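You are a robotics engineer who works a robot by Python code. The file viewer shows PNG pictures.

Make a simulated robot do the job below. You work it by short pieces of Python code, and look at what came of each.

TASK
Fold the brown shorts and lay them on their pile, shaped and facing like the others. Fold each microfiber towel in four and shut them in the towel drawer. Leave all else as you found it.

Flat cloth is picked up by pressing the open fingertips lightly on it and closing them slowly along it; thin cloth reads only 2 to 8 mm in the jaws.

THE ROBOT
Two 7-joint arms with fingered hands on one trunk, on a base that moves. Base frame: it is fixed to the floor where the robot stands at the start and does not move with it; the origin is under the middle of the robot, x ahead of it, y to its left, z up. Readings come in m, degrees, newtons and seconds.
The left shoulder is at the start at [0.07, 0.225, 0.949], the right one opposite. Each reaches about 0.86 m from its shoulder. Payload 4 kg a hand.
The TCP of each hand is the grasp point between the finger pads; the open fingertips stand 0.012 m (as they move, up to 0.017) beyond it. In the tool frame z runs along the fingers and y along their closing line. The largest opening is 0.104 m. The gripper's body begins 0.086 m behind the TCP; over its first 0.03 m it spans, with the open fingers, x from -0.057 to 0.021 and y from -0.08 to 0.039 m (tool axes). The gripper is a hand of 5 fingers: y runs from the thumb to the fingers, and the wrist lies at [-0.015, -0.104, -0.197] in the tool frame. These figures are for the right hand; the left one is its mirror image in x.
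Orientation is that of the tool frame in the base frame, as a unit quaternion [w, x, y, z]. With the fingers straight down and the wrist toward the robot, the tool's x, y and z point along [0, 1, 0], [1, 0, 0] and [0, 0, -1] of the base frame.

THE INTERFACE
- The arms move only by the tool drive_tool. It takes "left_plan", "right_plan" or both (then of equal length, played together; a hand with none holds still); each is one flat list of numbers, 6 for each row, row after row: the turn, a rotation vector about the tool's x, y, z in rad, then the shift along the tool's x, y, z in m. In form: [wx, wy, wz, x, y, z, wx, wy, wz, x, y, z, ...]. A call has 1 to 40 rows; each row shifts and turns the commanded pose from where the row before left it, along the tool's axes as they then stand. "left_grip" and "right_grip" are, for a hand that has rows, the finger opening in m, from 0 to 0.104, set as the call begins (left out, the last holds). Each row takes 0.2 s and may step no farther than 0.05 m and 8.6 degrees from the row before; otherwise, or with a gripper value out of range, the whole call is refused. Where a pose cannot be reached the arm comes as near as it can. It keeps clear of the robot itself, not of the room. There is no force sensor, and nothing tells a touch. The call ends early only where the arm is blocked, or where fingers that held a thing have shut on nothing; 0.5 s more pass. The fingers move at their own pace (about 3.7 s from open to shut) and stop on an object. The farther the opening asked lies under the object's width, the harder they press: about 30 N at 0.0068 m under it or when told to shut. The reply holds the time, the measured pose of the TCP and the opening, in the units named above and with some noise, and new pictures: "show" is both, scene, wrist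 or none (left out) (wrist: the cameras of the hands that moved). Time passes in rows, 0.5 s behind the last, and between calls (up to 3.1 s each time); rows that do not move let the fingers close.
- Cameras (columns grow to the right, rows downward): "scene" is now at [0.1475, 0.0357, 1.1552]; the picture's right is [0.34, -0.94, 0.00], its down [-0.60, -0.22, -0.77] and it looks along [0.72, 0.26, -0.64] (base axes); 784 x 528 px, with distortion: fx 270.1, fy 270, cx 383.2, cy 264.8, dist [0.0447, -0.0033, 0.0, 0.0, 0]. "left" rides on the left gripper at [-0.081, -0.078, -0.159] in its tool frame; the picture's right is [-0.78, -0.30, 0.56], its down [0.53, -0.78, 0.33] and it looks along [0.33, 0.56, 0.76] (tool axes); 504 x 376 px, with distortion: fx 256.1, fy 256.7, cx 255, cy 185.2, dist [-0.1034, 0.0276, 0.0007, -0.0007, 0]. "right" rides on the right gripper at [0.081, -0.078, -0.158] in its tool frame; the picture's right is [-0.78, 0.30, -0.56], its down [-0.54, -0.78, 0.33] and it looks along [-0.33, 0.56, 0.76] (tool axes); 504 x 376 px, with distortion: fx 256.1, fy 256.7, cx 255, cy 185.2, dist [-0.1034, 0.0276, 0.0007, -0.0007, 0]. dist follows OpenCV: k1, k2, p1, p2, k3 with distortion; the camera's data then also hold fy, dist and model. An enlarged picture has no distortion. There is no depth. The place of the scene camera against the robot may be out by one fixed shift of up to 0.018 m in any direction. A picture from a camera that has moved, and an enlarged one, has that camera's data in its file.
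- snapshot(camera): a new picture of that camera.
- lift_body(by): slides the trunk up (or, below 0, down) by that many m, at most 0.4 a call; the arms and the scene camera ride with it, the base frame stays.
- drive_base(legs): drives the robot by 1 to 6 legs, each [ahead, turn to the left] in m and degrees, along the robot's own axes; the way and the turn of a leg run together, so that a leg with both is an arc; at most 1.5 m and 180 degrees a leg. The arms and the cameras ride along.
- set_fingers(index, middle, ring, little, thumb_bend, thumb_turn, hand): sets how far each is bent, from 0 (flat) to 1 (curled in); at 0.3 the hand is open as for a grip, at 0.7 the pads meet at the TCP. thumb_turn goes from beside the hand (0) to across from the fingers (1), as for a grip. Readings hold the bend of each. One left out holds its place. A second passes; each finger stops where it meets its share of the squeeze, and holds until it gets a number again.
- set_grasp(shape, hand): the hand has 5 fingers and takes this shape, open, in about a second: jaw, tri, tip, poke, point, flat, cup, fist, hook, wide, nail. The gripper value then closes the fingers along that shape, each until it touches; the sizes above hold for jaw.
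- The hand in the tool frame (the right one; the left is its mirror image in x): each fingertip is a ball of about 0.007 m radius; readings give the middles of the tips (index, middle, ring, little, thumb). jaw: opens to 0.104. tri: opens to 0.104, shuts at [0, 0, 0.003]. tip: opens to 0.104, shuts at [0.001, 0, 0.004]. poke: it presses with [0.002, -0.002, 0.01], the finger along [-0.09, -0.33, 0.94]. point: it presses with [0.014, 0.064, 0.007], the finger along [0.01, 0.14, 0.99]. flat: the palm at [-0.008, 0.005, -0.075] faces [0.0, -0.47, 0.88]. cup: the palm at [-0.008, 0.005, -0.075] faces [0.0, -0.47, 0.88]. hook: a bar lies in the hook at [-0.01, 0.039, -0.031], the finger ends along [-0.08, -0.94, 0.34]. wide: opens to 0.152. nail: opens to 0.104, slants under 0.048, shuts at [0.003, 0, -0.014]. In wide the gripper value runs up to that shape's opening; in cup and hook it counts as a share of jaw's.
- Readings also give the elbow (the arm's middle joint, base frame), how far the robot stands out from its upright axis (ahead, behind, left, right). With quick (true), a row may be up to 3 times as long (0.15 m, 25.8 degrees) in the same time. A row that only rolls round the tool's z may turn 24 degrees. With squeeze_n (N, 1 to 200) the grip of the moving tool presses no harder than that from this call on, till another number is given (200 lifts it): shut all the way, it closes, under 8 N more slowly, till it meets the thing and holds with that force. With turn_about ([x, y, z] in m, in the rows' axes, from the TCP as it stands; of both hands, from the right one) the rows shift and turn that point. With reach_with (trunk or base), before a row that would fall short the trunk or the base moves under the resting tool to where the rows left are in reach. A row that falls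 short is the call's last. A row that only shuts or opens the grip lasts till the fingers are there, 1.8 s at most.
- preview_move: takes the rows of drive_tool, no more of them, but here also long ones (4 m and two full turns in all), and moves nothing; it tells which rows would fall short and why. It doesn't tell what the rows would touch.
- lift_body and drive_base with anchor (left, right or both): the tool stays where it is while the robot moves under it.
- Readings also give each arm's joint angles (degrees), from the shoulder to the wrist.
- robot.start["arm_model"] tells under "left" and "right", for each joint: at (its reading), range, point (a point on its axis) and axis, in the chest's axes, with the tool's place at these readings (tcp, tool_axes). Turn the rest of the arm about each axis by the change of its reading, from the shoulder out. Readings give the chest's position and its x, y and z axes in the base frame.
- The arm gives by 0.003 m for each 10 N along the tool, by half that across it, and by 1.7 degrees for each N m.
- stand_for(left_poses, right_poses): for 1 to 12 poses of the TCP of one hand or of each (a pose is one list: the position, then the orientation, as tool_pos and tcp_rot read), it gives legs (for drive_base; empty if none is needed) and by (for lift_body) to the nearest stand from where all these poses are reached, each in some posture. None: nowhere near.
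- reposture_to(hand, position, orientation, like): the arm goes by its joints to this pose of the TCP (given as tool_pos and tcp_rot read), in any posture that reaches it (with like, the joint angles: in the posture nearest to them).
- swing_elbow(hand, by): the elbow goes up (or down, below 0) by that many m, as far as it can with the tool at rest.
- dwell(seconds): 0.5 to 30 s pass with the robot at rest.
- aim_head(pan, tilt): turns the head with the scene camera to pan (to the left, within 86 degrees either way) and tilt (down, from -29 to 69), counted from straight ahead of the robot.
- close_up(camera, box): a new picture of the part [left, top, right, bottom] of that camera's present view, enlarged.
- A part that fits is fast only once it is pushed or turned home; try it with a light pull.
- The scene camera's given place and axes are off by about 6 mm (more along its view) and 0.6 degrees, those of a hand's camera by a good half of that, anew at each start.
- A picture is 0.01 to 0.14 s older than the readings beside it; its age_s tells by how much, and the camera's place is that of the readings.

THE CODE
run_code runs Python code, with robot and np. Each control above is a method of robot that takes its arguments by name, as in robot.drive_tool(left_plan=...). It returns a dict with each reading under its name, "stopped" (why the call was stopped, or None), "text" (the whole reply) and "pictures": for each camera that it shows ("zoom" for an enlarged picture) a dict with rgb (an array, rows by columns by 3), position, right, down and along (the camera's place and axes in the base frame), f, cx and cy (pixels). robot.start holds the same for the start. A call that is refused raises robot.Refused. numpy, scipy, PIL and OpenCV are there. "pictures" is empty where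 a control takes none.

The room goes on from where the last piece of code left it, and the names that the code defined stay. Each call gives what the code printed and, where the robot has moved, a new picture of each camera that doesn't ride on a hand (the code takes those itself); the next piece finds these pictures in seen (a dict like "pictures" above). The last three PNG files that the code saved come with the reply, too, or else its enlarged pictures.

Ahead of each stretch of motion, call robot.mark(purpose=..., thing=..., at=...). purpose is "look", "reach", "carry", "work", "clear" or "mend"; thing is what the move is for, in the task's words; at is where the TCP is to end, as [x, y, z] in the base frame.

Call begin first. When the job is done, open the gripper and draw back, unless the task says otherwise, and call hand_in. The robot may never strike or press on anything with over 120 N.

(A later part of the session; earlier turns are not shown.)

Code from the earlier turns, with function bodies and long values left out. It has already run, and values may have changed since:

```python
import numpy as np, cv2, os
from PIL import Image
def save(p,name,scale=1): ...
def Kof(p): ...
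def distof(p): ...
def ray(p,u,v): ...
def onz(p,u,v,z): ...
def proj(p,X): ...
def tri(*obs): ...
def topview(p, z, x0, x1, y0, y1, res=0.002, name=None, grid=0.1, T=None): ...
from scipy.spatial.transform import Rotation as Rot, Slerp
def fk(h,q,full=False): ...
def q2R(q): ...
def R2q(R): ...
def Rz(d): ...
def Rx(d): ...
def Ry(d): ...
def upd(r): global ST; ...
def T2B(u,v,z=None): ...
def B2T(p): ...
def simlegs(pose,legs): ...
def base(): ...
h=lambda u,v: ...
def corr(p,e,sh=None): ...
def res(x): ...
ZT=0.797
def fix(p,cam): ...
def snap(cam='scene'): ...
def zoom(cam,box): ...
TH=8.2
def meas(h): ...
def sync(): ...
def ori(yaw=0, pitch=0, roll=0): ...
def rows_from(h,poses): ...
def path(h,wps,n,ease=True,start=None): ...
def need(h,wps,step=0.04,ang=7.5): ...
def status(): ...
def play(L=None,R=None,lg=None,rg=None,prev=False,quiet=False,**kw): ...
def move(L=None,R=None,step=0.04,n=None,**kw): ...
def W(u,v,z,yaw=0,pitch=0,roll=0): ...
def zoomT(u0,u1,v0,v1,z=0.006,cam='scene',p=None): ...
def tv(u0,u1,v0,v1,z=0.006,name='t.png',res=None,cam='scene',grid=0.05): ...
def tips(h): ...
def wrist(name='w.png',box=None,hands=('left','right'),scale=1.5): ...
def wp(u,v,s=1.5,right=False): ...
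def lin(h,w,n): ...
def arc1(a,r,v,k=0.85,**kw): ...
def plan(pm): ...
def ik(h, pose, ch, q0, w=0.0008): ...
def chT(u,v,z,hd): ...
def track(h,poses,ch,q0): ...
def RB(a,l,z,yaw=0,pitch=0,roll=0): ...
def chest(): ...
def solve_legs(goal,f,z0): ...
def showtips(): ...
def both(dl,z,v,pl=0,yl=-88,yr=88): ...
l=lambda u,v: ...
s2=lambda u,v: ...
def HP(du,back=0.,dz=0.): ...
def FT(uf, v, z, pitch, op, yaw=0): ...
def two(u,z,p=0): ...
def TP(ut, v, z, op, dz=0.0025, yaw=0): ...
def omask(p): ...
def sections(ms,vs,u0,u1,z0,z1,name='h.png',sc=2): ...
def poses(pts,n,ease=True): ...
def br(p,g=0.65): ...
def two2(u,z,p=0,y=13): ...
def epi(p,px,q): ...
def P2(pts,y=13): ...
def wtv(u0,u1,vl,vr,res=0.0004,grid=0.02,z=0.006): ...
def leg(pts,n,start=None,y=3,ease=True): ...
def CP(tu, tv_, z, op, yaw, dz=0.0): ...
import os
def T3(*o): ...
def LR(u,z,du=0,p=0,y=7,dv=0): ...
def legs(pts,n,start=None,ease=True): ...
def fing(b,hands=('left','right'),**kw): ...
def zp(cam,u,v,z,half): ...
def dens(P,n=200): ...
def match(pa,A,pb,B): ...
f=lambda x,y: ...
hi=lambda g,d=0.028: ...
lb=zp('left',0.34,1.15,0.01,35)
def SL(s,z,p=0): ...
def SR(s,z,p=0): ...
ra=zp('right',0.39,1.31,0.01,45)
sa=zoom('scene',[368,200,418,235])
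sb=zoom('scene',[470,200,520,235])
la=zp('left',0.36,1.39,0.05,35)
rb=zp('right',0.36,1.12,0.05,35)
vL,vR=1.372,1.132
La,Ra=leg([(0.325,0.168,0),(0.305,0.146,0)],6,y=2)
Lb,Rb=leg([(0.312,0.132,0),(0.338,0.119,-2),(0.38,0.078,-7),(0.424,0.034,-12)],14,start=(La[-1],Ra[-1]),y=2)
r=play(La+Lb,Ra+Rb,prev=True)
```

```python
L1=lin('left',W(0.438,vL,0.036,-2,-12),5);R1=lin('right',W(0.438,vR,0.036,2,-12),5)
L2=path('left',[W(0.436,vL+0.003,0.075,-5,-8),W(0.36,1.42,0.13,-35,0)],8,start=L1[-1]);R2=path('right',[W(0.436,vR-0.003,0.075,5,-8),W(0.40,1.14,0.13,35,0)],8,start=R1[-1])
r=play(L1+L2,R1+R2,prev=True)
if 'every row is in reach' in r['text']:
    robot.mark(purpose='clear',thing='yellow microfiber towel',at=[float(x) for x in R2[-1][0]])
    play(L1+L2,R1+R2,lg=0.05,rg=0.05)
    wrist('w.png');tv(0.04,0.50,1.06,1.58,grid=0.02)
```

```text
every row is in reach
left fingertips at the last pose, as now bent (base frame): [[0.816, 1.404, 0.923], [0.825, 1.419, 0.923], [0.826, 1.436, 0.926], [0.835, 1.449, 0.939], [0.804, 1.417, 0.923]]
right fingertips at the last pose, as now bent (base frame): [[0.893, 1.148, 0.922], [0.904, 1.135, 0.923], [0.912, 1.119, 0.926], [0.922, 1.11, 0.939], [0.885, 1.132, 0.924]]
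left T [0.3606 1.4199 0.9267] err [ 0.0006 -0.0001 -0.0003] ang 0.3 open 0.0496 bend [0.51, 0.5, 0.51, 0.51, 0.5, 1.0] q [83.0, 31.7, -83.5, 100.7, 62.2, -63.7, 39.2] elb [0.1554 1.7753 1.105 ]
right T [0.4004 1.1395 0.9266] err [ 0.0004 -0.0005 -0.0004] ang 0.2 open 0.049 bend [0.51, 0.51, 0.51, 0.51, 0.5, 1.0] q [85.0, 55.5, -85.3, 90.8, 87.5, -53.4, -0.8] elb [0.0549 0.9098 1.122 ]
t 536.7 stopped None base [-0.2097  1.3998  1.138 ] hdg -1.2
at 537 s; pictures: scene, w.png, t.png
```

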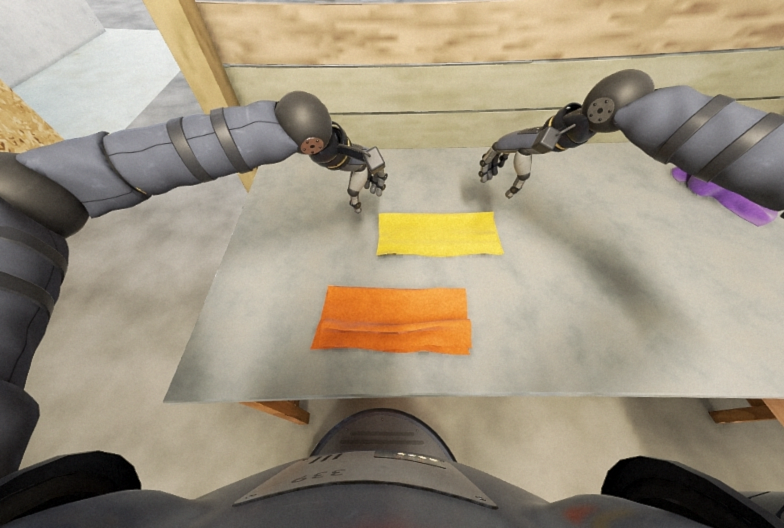

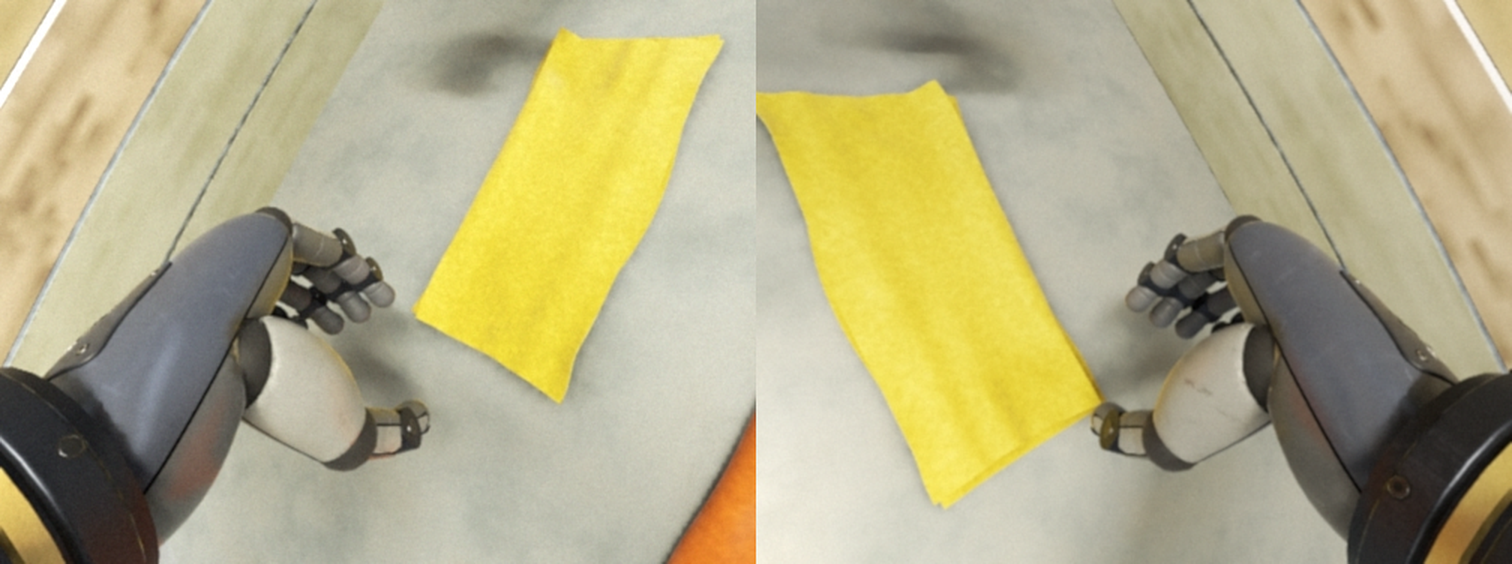

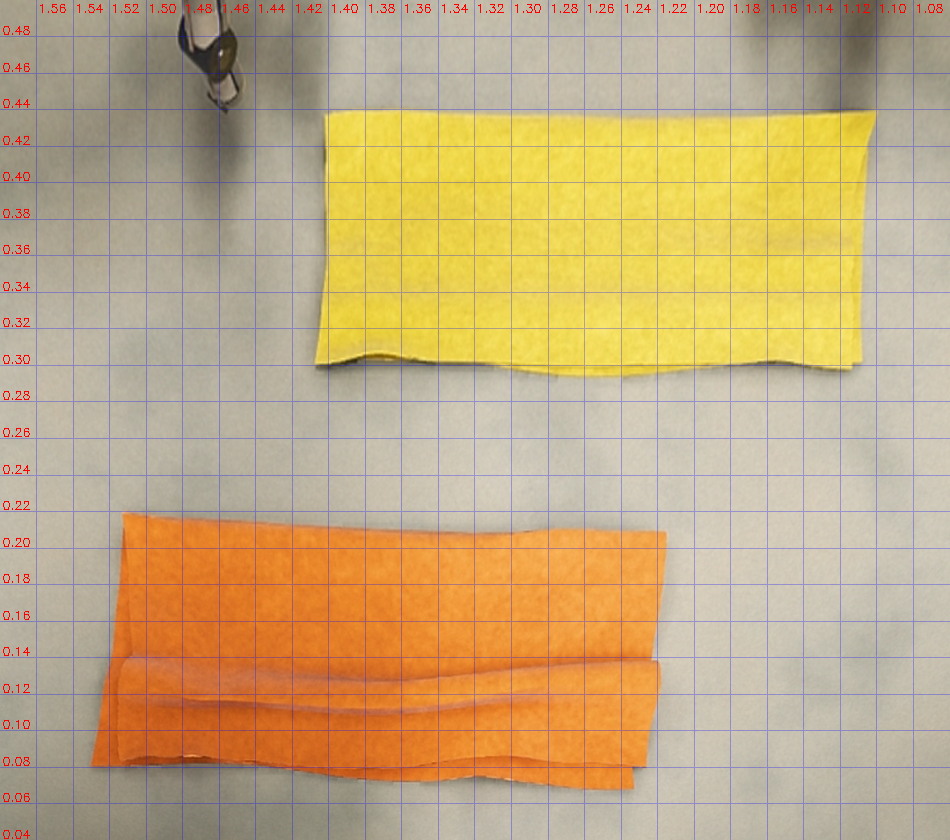

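```python
def TPv(u,v,z,op,dz,yaw):
    # TCP over (u,v); thumb underside z over ZT, fingers dz higher
    sp=op+0.015;p=np.degrees(np.arcsin(dz/sp));R=ori(yaw,p);t=R@np.array([0,-sp/2,0.003])
    P=T2B(u,v,ZT+z+0.007);P[2]-=t[2];return (P,R)
gL=TPv(0.146,1.370,0.0036,0.06,0.0012,-92);gR=TPv(0.369,1.254,0.0038,0.06,0.0006,90)
Lw=[W(0.25,1.41,0.12,-65),hi(gL,0.06)];Rw=[W(0.385,1.19,0.12,65),hi(gR,0.06)]
Lp,Rp=path('left',Lw,11),path('right',Rw,11)
L2=path('left',[gL],3,start=Lp[-1])+path('left',[hi(gL,0.18)],6,start=gL);R2=path('right',[gR],3,start=Rp[-1])+path('right',[hi(gR,0.18)],6,start=gR)
r=play(Lp+L2,Rp+R2,prev=True)
```

```text
every row is in reach
left fingertips at the last pose, as now bent (base frame): [[0.607, 1.299, 0.987], [0.624, 1.301, 0.987], [0.64, 1.303, 0.991], [0.655, 1.302, 1.004], [0.606, 1.364, 0.987]]
right fingertips at the last pose, as now bent (base frame): [[0.835, 1.279, 0.987], [0.852, 1.281, 0.987], [0.868, 1.284, 0.991], [0.883, 1.288, 1.003], [0.85, 1.215, 0.988]]
at 537 s; pictures: scene
```

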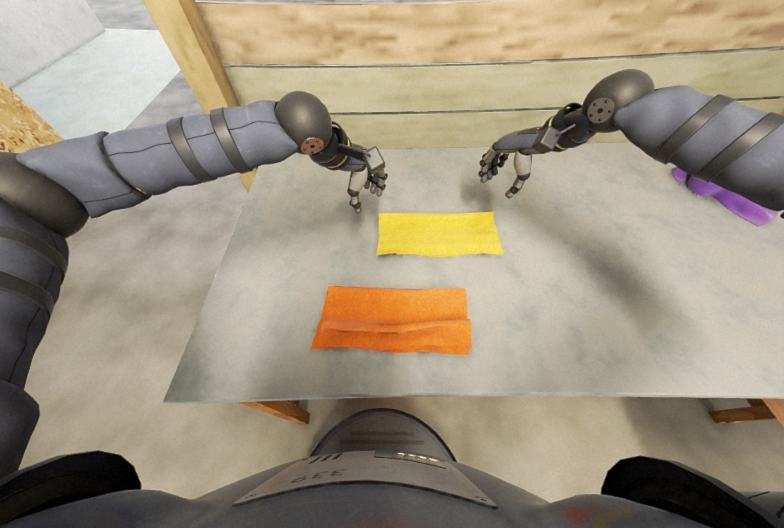

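```python
robot.mark(purpose='reach',thing='microfiber towels',at=[float(x) for x in gR[0]])
play(Lp,Rp,lg=0.06,rg=0.06);showtips()
tv(0.04,0.26,1.18,1.58,grid=0.02,cam='left',name='a.png',res=0.0004);A_=np.array(Image.open('a.png'))
tv(0.26,0.48,1.06,1.46,grid=0.02,cam='right',name='a.png',res=0.0004);B_=np.array(Image.open('a.png'))
os.remove('a.png');Image.fromarray(np.vstack([B_,A_])).save('t.png')
wrist('w.png')
```

```text
left T [0.1468 1.3699 0.8706] err [ 0.0008 -0.0001 -0.0006] ang 0.4 open 0.0608 bend [0.47, 0.47, 0.47, 0.47, 0.46, 1.0] q [74.9, 33.9, -88.3, 122.5, 77.7, -53.1, -3.2] elb [0.1419 1.7873 1.066 ]
right T [0.3686 1.2534 0.8705] err [-0.0004 -0.0006 -0.0006] ang 0.2 open 0.0583 bend [0.47, 0.47, 0.47, 0.47, 0.49, 1.0] q [76.8, 37.7, -80.8, 74.9, 111.8, -67.7, -61.2] elb [0.12   0.9832 1.08  ]
t 539.4 stopped None base [-0.2101  1.4     1.1394] hdg -1.2
left [[0.1393 1.3326 0.0627]
 [0.1573 1.333  0.0628]
 [0.1725 1.3316 0.0672]
 [0.1476 1.4079 0.0629]] [[-0.0065, 0.0374, 0.0046], [0.0115, 0.0365, 0.0044], [0.0268, 0.0375, 0.0], [0.0421, 0.0398, -0.0119], [-0.0003, -0.0381, 0.003]]
right [[0.362  1.2904 0.0628]
 [0.3806 1.2902 0.0629]
 [0.3969 1.2911 0.0678]
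 [0.3688 1.2157 0.0631]] [[0.0067, 0.0369, 0.0039], [-0.0119, 0.0368, 0.0038], [-0.0282, 0.0377, -0.0011], [-0.0425, 0.0402, -0.0116], [-0.0003, -0.0378, 0.0032]]
at 539 s; pictures: scene, t.png, w.png
```

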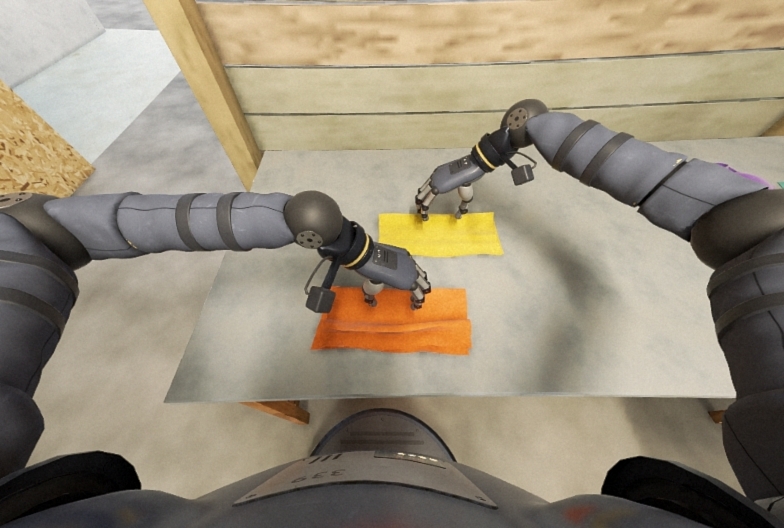

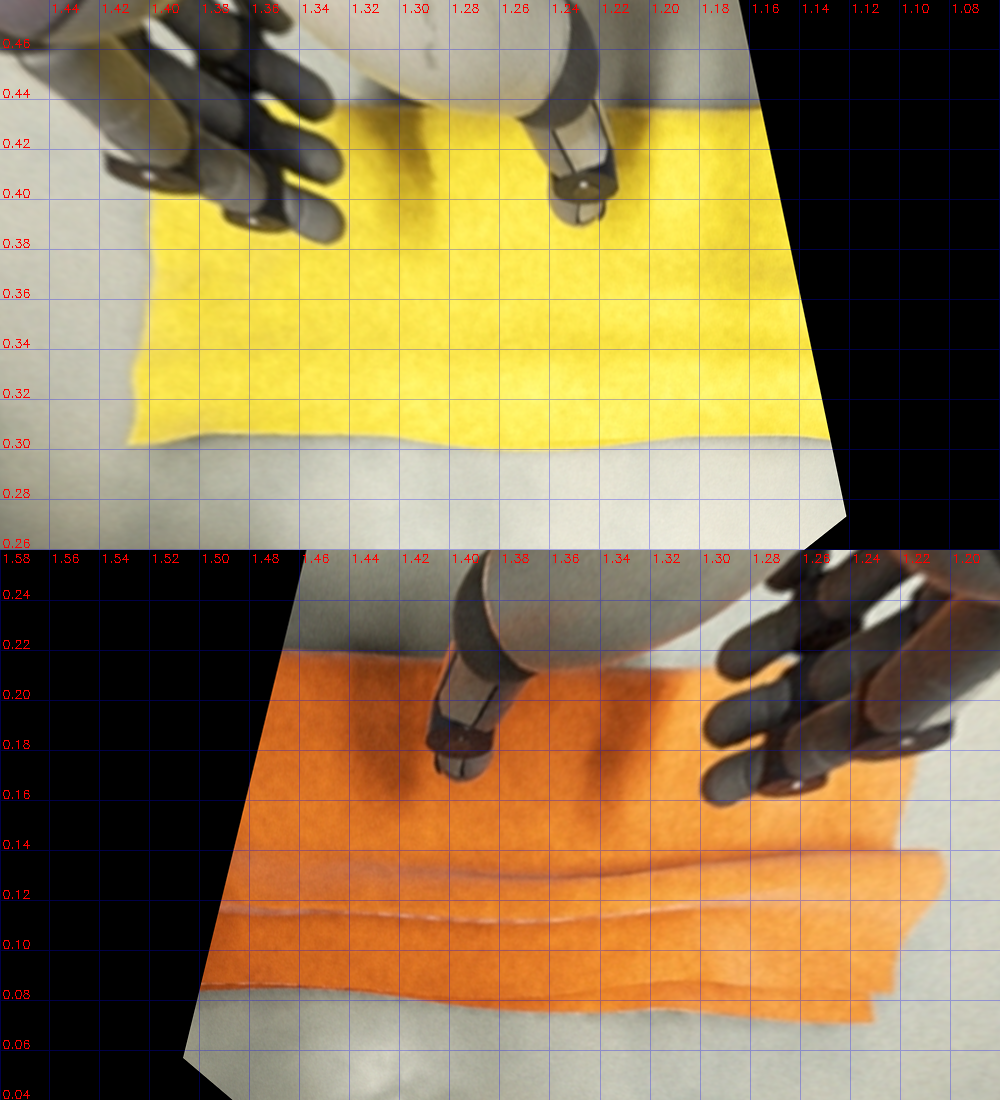

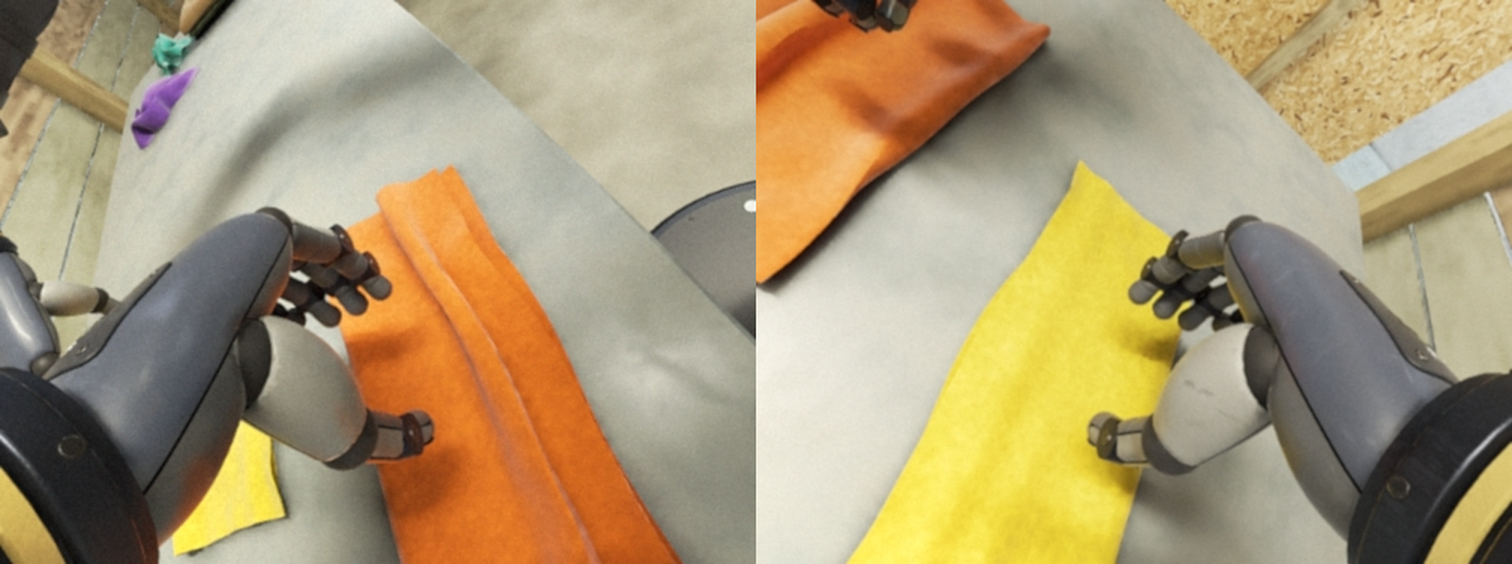

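```python
gL=TPv(0.146,1.368,0.0036,0.06,0.0012,-92);gR=TPv(0.368,1.254,0.0038,0.06,0.0008,90)
move(L=[gL],R=[gR],n=5);showtips()
tv(0.04,0.50,1.06,1.58,grid=0.02)
wrist('w.png')
```

```text
left T [0.1459 1.3682 0.8132] err [-0.0001  0.0002  0.002 ] ang 0.2 open 0.0608 bend [0.47, 0.47, 0.47, 0.47, 0.46, 1.0] q [68.6, 33.1, -92.0, 118.7, 71.3, -49.0, -6.2] elb [0.1333 1.7835 1.034 ]
right T [0.3682 1.2538 0.8128] err [ 0.0002 -0.0002  0.0016] ang 0.4 open 0.0586 bend [0.47, 0.47, 0.47, 0.47, 0.49, 1.0] q [71.6, 36.1, -82.2, 71.4, 111.0, -63.3, -66.0] elb [0.1182 0.9916 1.054 ]
t 540.9 stopped None base [-0.211   1.4002  1.1395] hdg -1.2
left [[0.1379 1.331  0.0052]
 [0.156  1.3312 0.0054]
 [0.1712 1.3297 0.0098]
 [0.1486 1.406  0.0059]] [[-0.0065, 0.0374, 0.0046], [0.0115, 0.0365, 0.0044], [0.0268, 0.0375, 0.0], [0.0421, 0.0398, -0.0119], [0.0012, -0.0379, 0.0027]]
right [[0.3617 1.2908 0.0052]
 [0.3803 1.2906 0.0053]
 [0.3966 1.2913 0.0103]
 [0.3684 1.216  0.0053]] [[0.0067, 0.0369, 0.0039], [-0.0119, 0.0368, 0.0038], [-0.0282, 0.0377, -0.0011], [-0.0425, 0.0402, -0.0116], [-0.0003, -0.0378, 0.0032]]
at 541 s; pictures: scene, t.png, w.png
```

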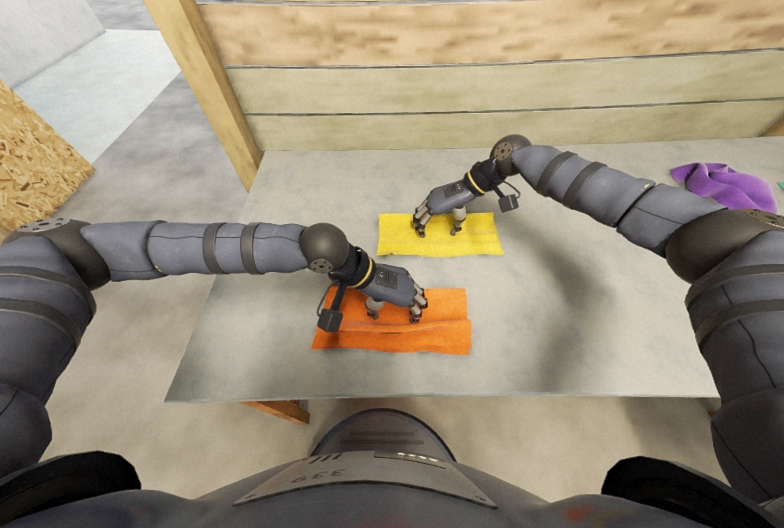

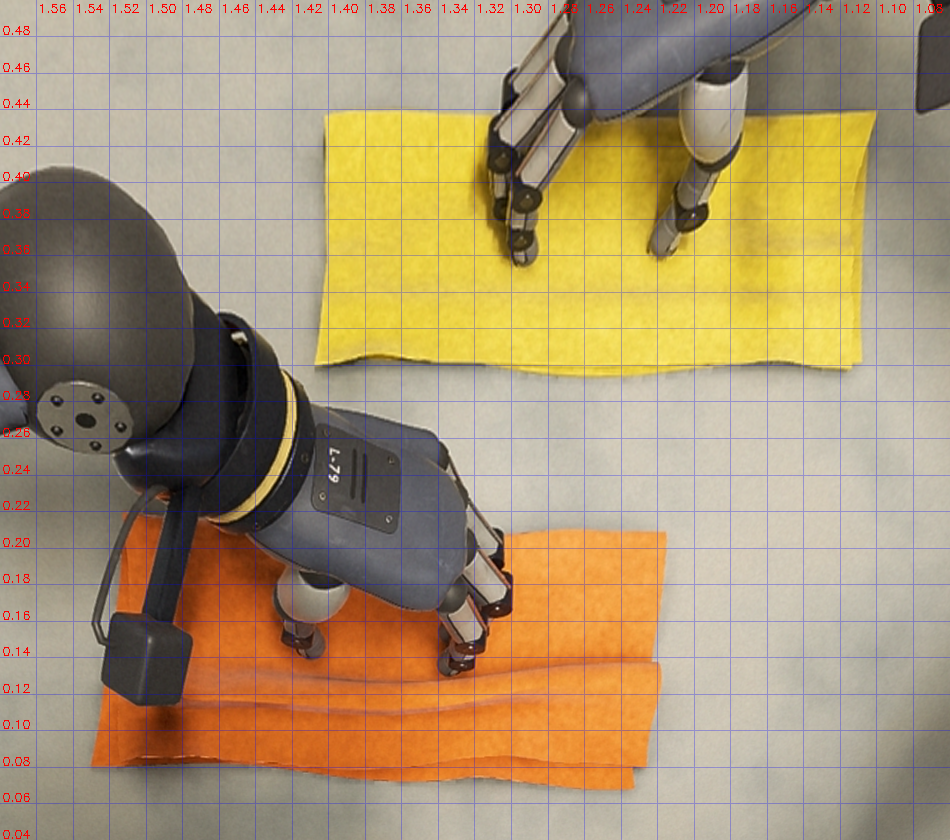

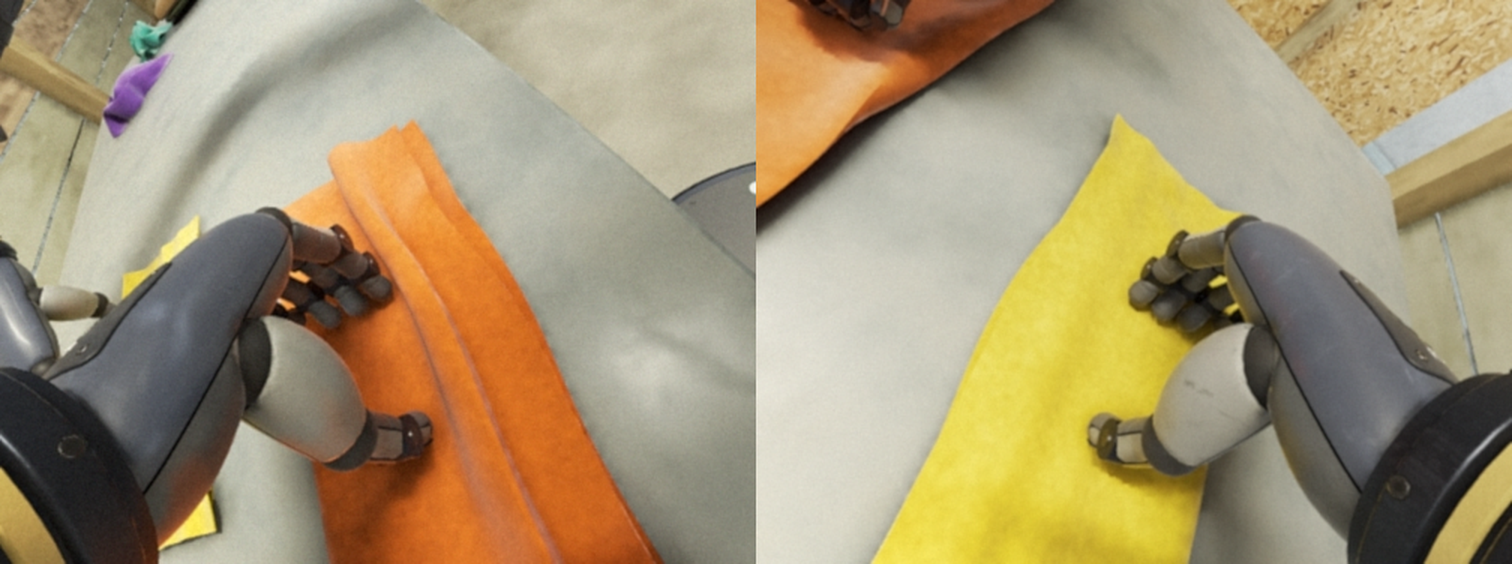

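```python
gL=hi(gL,-0.0008);gR=hi(gR,-0.0012)
robot.mark(purpose='work',thing='microfiber towels',at=[float(x) for x in gR[0]])
play([gL],[gR],quiet=True)
play([gL]*5,[gR]*5,lg=0.028,rg=0.028);showtips()
tv(0.04,0.50,1.06,1.58,grid=0.02)
wrist('w.png')
```

```text
left T [0.1457 1.3675 0.8122] err [-0.0003 -0.0005  0.0018] ang 0.3 open 0.0118 bend [0.7, 0.68, 0.7, 0.71, 0.64, 1.0] q [68.3, 33.1, -92.0, 118.6, 71.3, -48.7, -6.3] elb [0.1332 1.7825 1.033 ]
right T [0.3681 1.2547 0.8127] err [0.0001 0.0007 0.0027] ang 0.4 open 0.0099 bend [0.7, 0.68, 0.71, 0.71, 0.65, 1.0] q [71.6, 36.0, -82.2, 71.4, 111.0, -63.4, -65.9] elb [0.1182 0.9916 1.054 ]
t 543.7 stopped None base [-0.211   1.4002  1.1393] hdg -1.2
left [[0.1393 1.3597 0.0053]
 [0.1562 1.3578 0.0061]
 [0.1725 1.3617 0.0069]
 [0.1453 1.3796 0.0058]] [[-0.0061, 0.008, 0.0031], [0.0109, 0.0092, 0.0023], [0.027, 0.0047, 0.0014], [0.0429, 0.0069, -0.0121], [-0.0009, -0.0121, 0.0022]]
right [[0.3619 1.2627 0.0066]
 [0.3788 1.2646 0.005 ]
 [0.3958 1.2599 0.0095]
 [0.3682 1.2429 0.007 ]] [[0.0062, 0.0079, 0.0021], [-0.0107, 0.0099, 0.0038], [-0.0277, 0.0053, -0.0007], [-0.0433, 0.0062, -0.0124], [-0.0002, -0.0118, 0.0016]]
at 544 s; pictures: scene, t.png, w.png
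```

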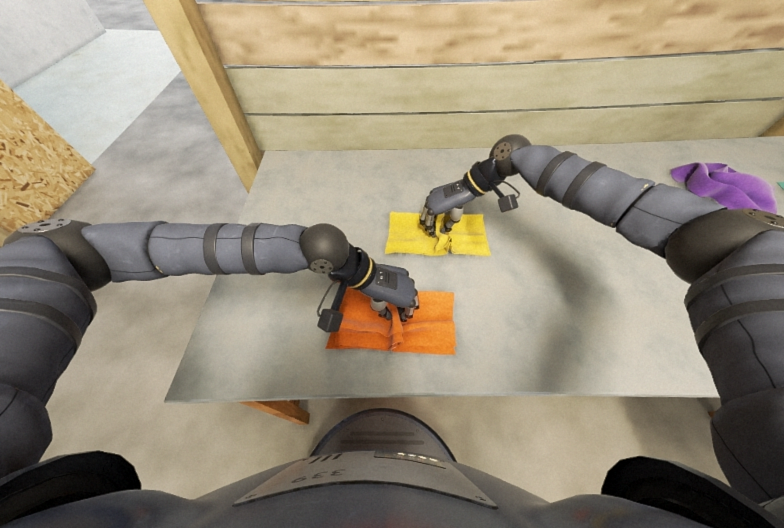

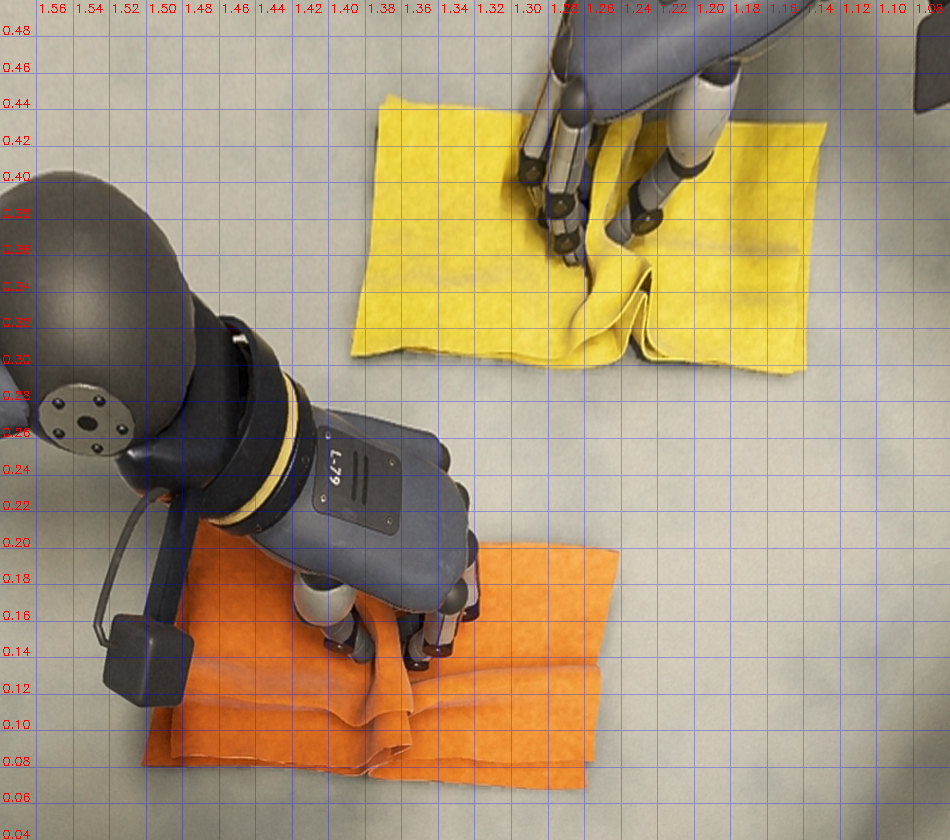

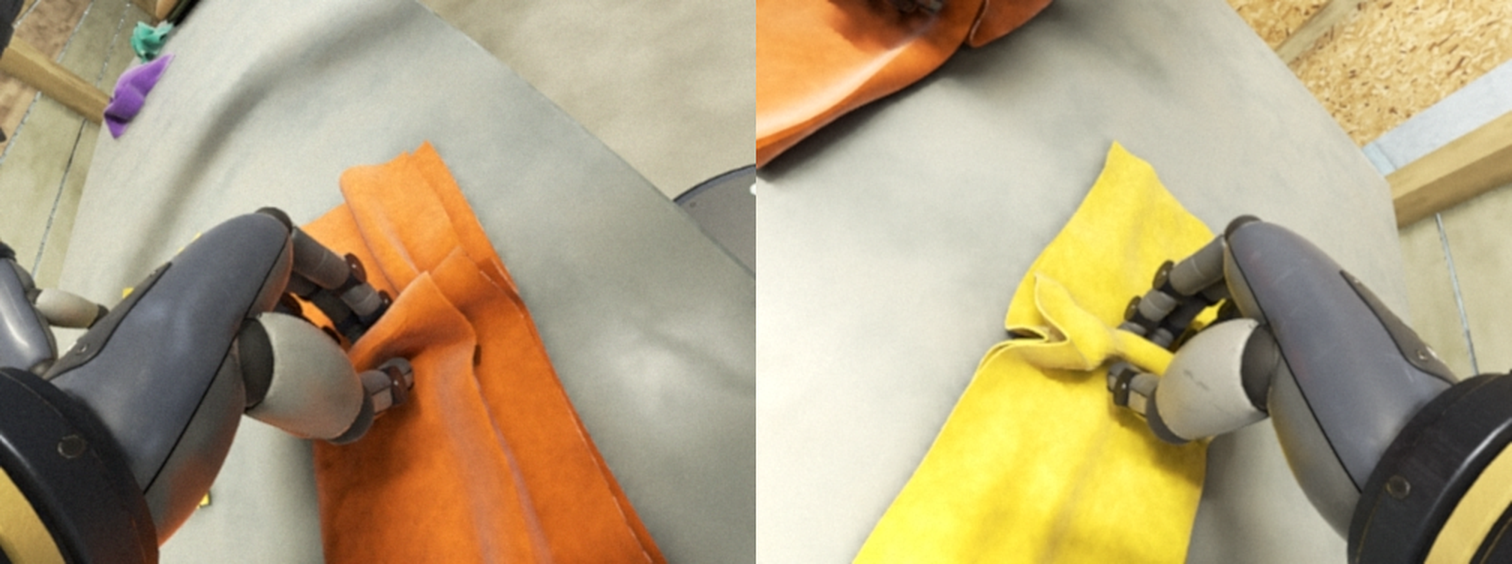

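```python
play([gL]*6,[gR]*6,lg=0.002,rg=0.002);showtips()
sa=zoom('scene',[355,290,445,360]);sb=zoom('scene',[400,205,480,265])
Image.fromarray(np.hstack([sa['rgb'],sb['rgb']])).save('s.png')
wrist('w.png',box=[200,130,400,290])
```

```text
left T [0.1453 1.3678 0.8132] err [-0.0007 -0.0002  0.0028] ang 0.3 open 0.0 bend [0.7, 0.71, 0.71, 0.72, 0.67, 1.0] q [68.4, 33.1, -92.0, 118.7, 71.5, -48.8, -6.3] elb [0.1333 1.7835 1.033 ]
right T [0.3681 1.2547 0.8139] err [0.0001 0.0007 0.0039] ang 0.3 open 0.0 bend [0.7, 0.7, 0.71, 0.72, 0.67, 1.0] q [71.7, 36.1, -82.1, 71.4, 111.0, -63.4, -65.9] elb [0.1182 0.9916 1.054 ]
t 545.6 stopped None base [-0.2114  1.4005  1.1393] hdg -1.2
left [[0.1397 1.3621 0.0049]
 [0.1585 1.362  0.0065]
 [0.1733 1.3657 0.0081]
 [0.1454 1.3765 0.0071]] [[-0.0054, 0.0058, 0.0044], [0.0134, 0.0052, 0.0028], [0.028, 0.0009, 0.0011], [0.0432, 0.0007, -0.0119], [-0.0003, -0.0088, 0.0019]]
right [[0.3609 1.2604 0.0058]
 [0.375  1.2598 0.0054]
 [0.3957 1.2545 0.009 ]
 [0.3665 1.2449 0.0074]] [[0.0072, 0.0056, 0.0041], [-0.0069, 0.0051, 0.0046], [-0.0276, -0.0001, 0.001], [-0.0428, 0.002, -0.0125], [0.0015, -0.0099, 0.0024]]
at 546 s; pictures: scene, s.png, w.png
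```

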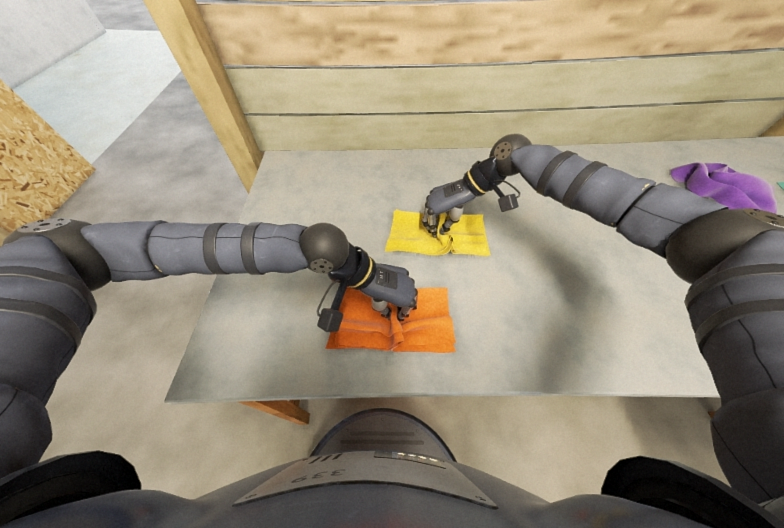

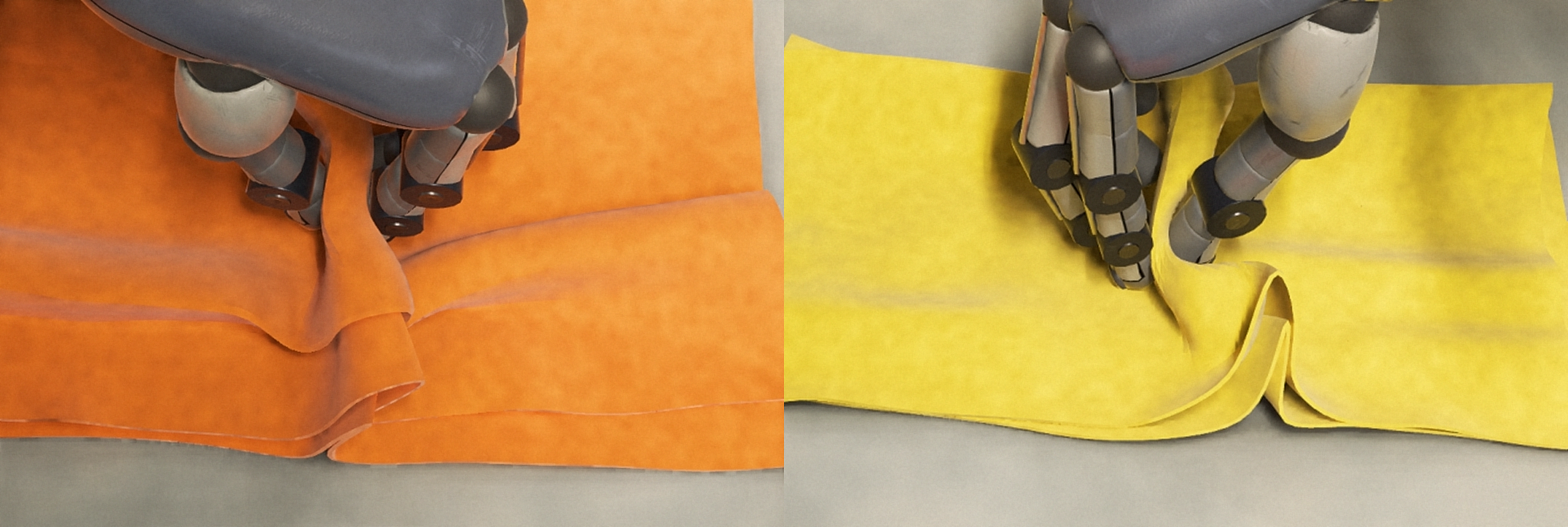

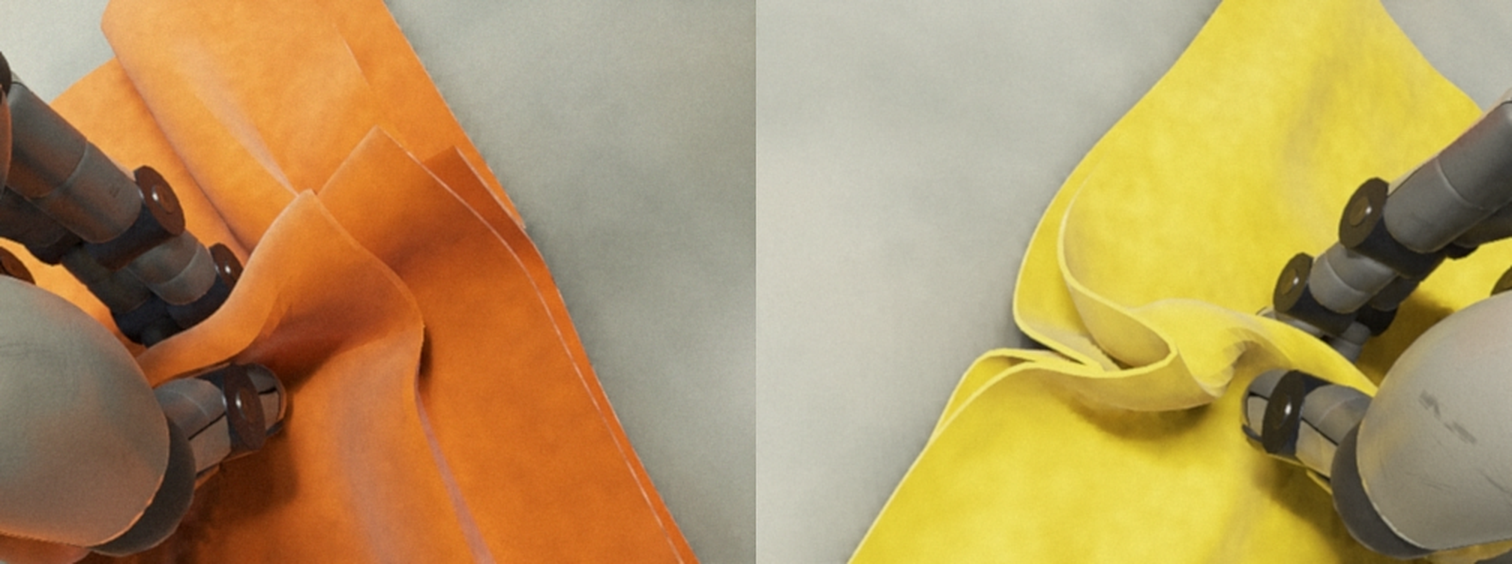

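```python
Lw=[W(0.146,1.368,0.06,-92),W(0.15,1.39,0.185,-90)];Rw=[W(0.368,1.254,0.06,90),W(0.35,1.235,0.185,90)]
r=move(L=Lw,R=Rw,n=13,prev=True)
if 'every row is in reach' in r['text']:
    robot.mark(purpose='work',thing='microfiber towels',at=[float(x) for x in Rw[-1][0]])
    move(L=Lw,R=Rw,n=13);showtips()
    wrist('w.png')
    sa=zoom('scene',[325,235,445,345]);sb=zoom('scene',[400,150,520,250])
    Image.fromarray(np.hstack([sa['rgb'],sb['rgb']])).save('s.png')
```

```text
every row is in reach
left fingertips at the last pose, as now bent (base frame): [[0.606, 1.347, 0.978], [0.621, 1.349, 0.978], [0.638, 1.356, 0.981], [0.653, 1.357, 0.994], [0.608, 1.361, 0.98]]
right fingertips at the last pose, as now bent (base frame): [[0.822, 1.231, 0.978], [0.835, 1.233, 0.978], [0.857, 1.231, 0.981], [0.872, 1.235, 0.994], [0.829, 1.217, 0.98]]
left T [0.1499 1.3902 0.982 ] err [-0.0001  0.0002  0.    ] ang 0.4 open 0.0 bend [0.68, 0.71, 0.72, 0.72, 0.68, 1.0] q [86.1, 36.6, -77.7, 125.2, 93.7, -62.7, -0.5] elb [0.1428 1.8003 1.124 ]
right T [0.35   1.235  0.9818] err [-0.      0.     -0.0002] ang 0.3 open 0.0 bend [0.7, 0.7, 0.71, 0.72, 0.67, 1.0] q [86.3, 42.3, -76.9, 81.2, 114.9, -77.4, -53.6] elb [0.11   0.9625 1.127 ]
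t 548.9 stopped None base [-0.21    1.4001  1.1386] hdg -1.2
left [[0.144  1.3859 0.1731]
 [0.1619 1.3871 0.1728]
 [0.1774 1.3904 0.177 ]
 [0.1495 1.4006 0.1744]] [[-0.0059, 0.0043, 0.005], [0.012, 0.0031, 0.0052], [0.0275, -0.0001, 0.0009], [0.0432, 0.0007, -0.0119], [-0.0004, -0.0104, 0.0035]]
right [[0.3428 1.2406 0.1737]
 [0.356  1.2404 0.174 ]
 [0.3776 1.2349 0.1768]
 [0.3485 1.2251 0.1754]] [[0.0072, 0.0056, 0.0041], [-0.006, 0.0054, 0.0038], [-0.0276, -0.0001, 0.001], [-0.0428, 0.002, -0.0125], [0.0015, -0.0099, 0.0024]]
at 550 s; pictures: scene, w.png, s.png
```

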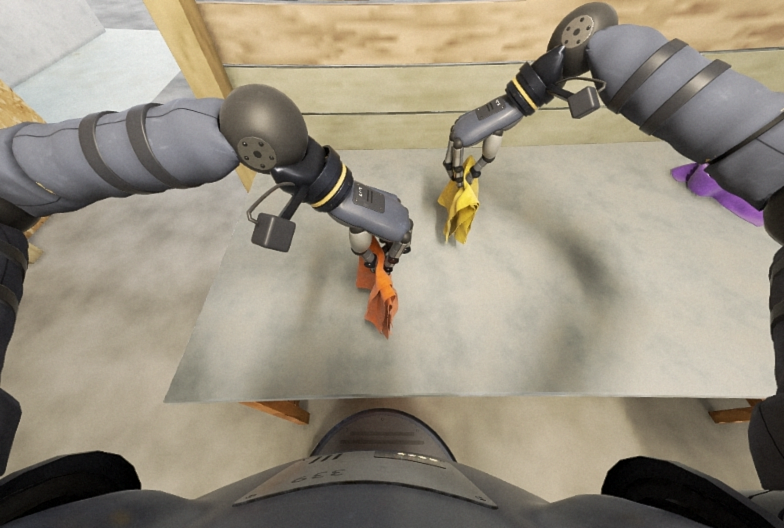

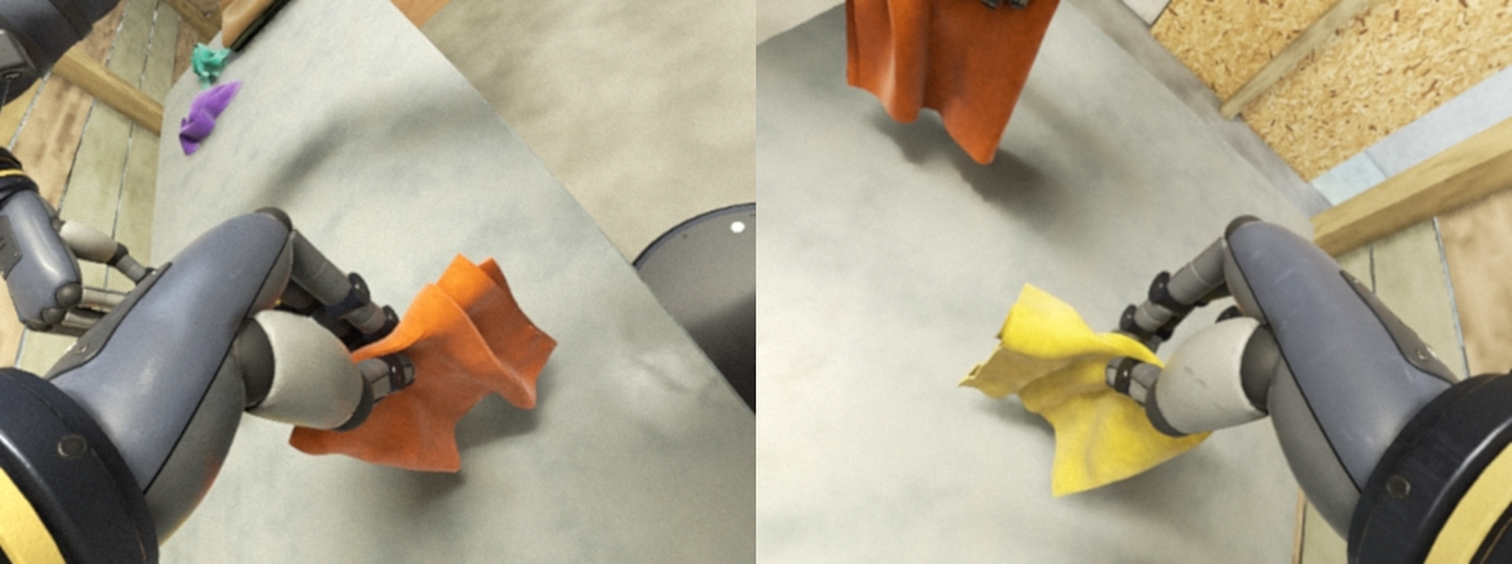

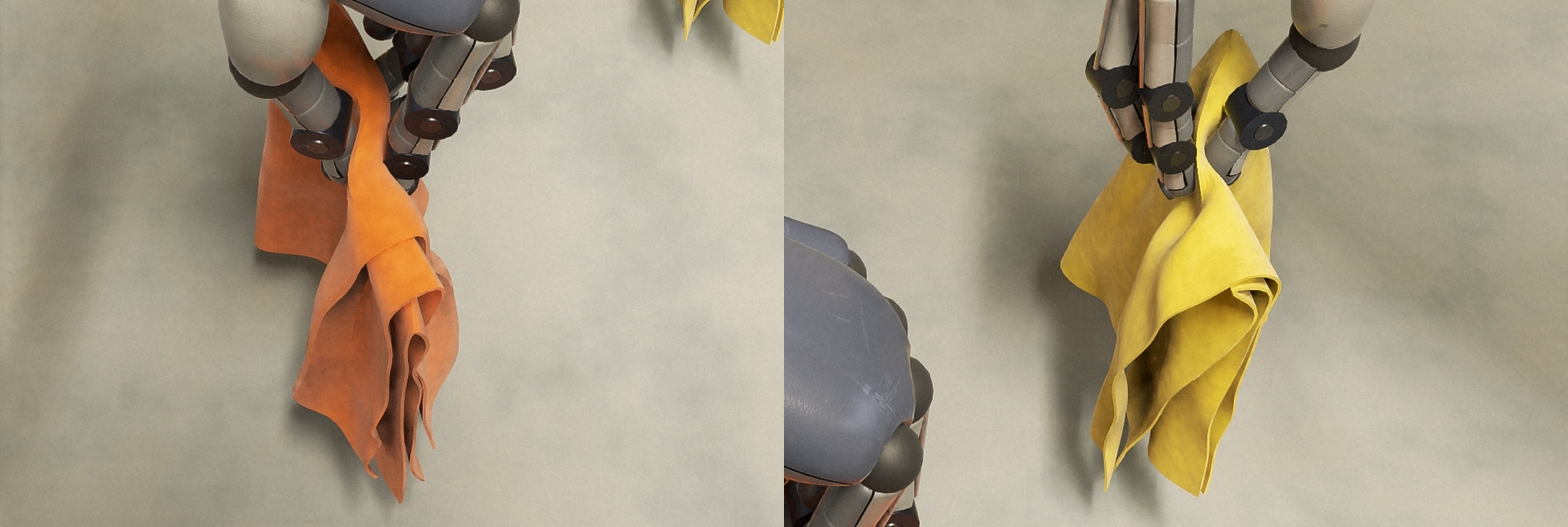

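```python
p=zoom('left',[60,0,340,120]);Image.fromarray(p['rgb']).resize((1008,752),Image.LANCZOS).save('w.png')
def q4(R): q=Rot.from_matrix(R).as_quat();return [float(q[3]),float(q[0]),float(q[1]),float(q[2])]
def pose(w): return [float(x) for x in w[0]]+q4(w[1])
ZD=0.671-ZT
Lps=[pose(W(-0.12,0.55,ZD+0.16,-90)),pose(W(-0.12,0.44,ZD+0.03,-90,-12))];Rps=[pose(W(-0.12,0.24,ZD+0.16,90)),pose(W(-0.12,0.355,ZD+0.03,90,-12))]
print(robot.stand_for(left_poses=Lps,right_poses=Rps)['text'])
```

```text
legs: [[0.0, 84.3], [-0.7537, 0.0], [0.0, -84.3]]
by: 0.0
at 550 s; pictures: scene, w.png
```

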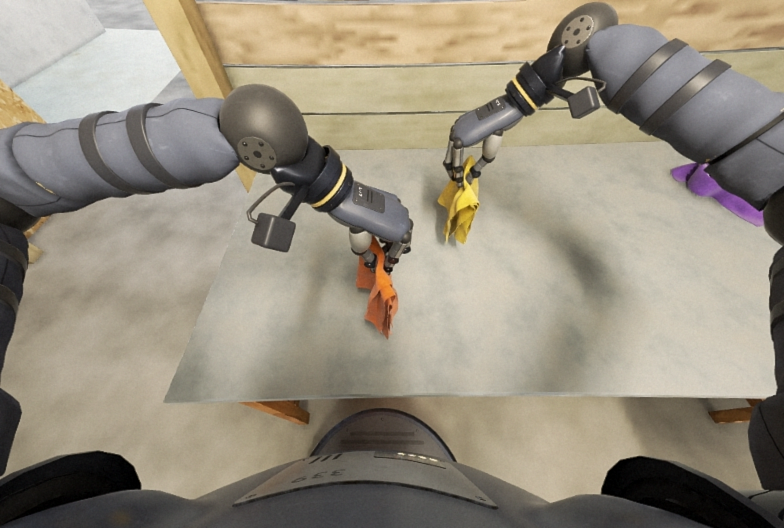

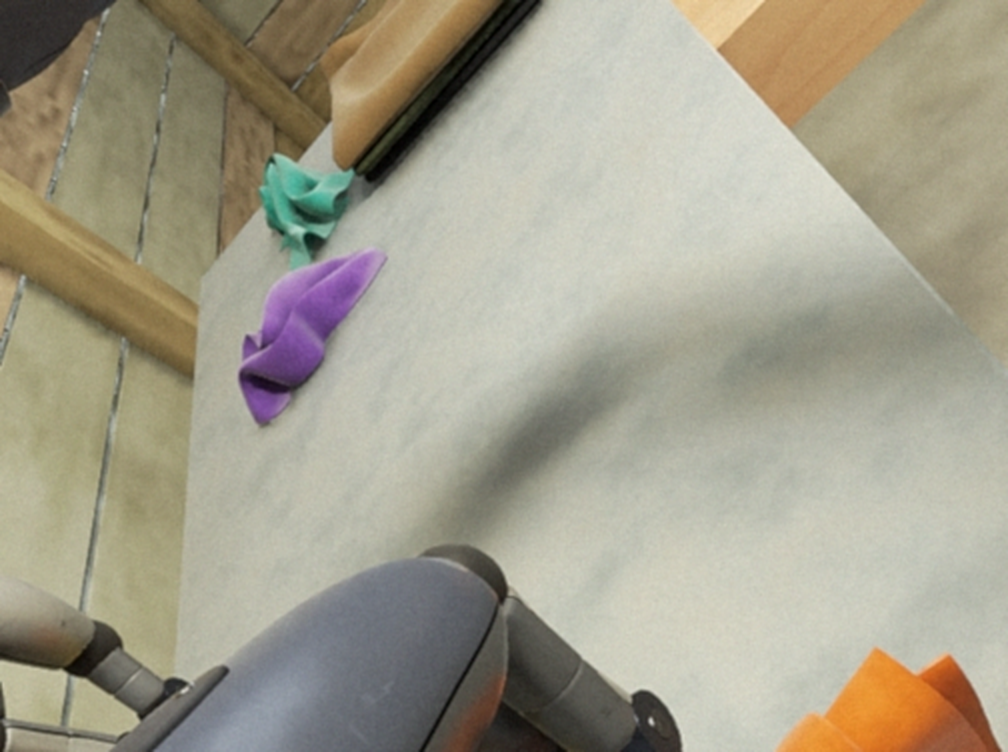

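```python
Lc=RB(0.43,0.14,0.19,-90);Rc=RB(0.43,-0.14,0.19,90)
r=move(L=[Lc],R=[Rc],n=9,prev=True)
goal=np.r_[T2B(-0.57,0.40)[:2],TH]
lg_=solve_legs(goal,lambda z:[[z[0],0],[-0.12,-88],[z[1],0],[0.0,z[2]]],[-0.28,1.1,90])
print(lg_)
c=chest()
for k in range(1,5):
    s=simlegs(c,lg_[:k]);print(B2T(np.r_[s[:2],0])[:2].round(3),round(s[2]-TH,1))
```

```text
every row is in reach
left fingertips at the last pose, as now bent (base frame): [[0.657, 1.496, 0.982], [0.675, 1.501, 0.982], [0.69, 1.505, 0.986], [0.705, 1.506, 0.999], [0.66, 1.512, 0.984]]
right fingertips at the last pose, as now bent (base frame): [[0.688, 1.228, 0.983], [0.701, 1.229, 0.983], [0.723, 1.227, 0.986], [0.738, 1.231, 0.999], [0.695, 1.214, 0.985]]
[[-0.29870648679760015, 0.0], [-0.12, -88.0], [1.0834551361472067, 0.0], [0.0, 89.2000000000207]]
[-0.509  1.406] -1.2
[-0.585  1.483] -89.2
[-0.57  0.4 ] -89.2
[-0.57  0.4 ] 0.0
at 550 s; pictures: scene
```

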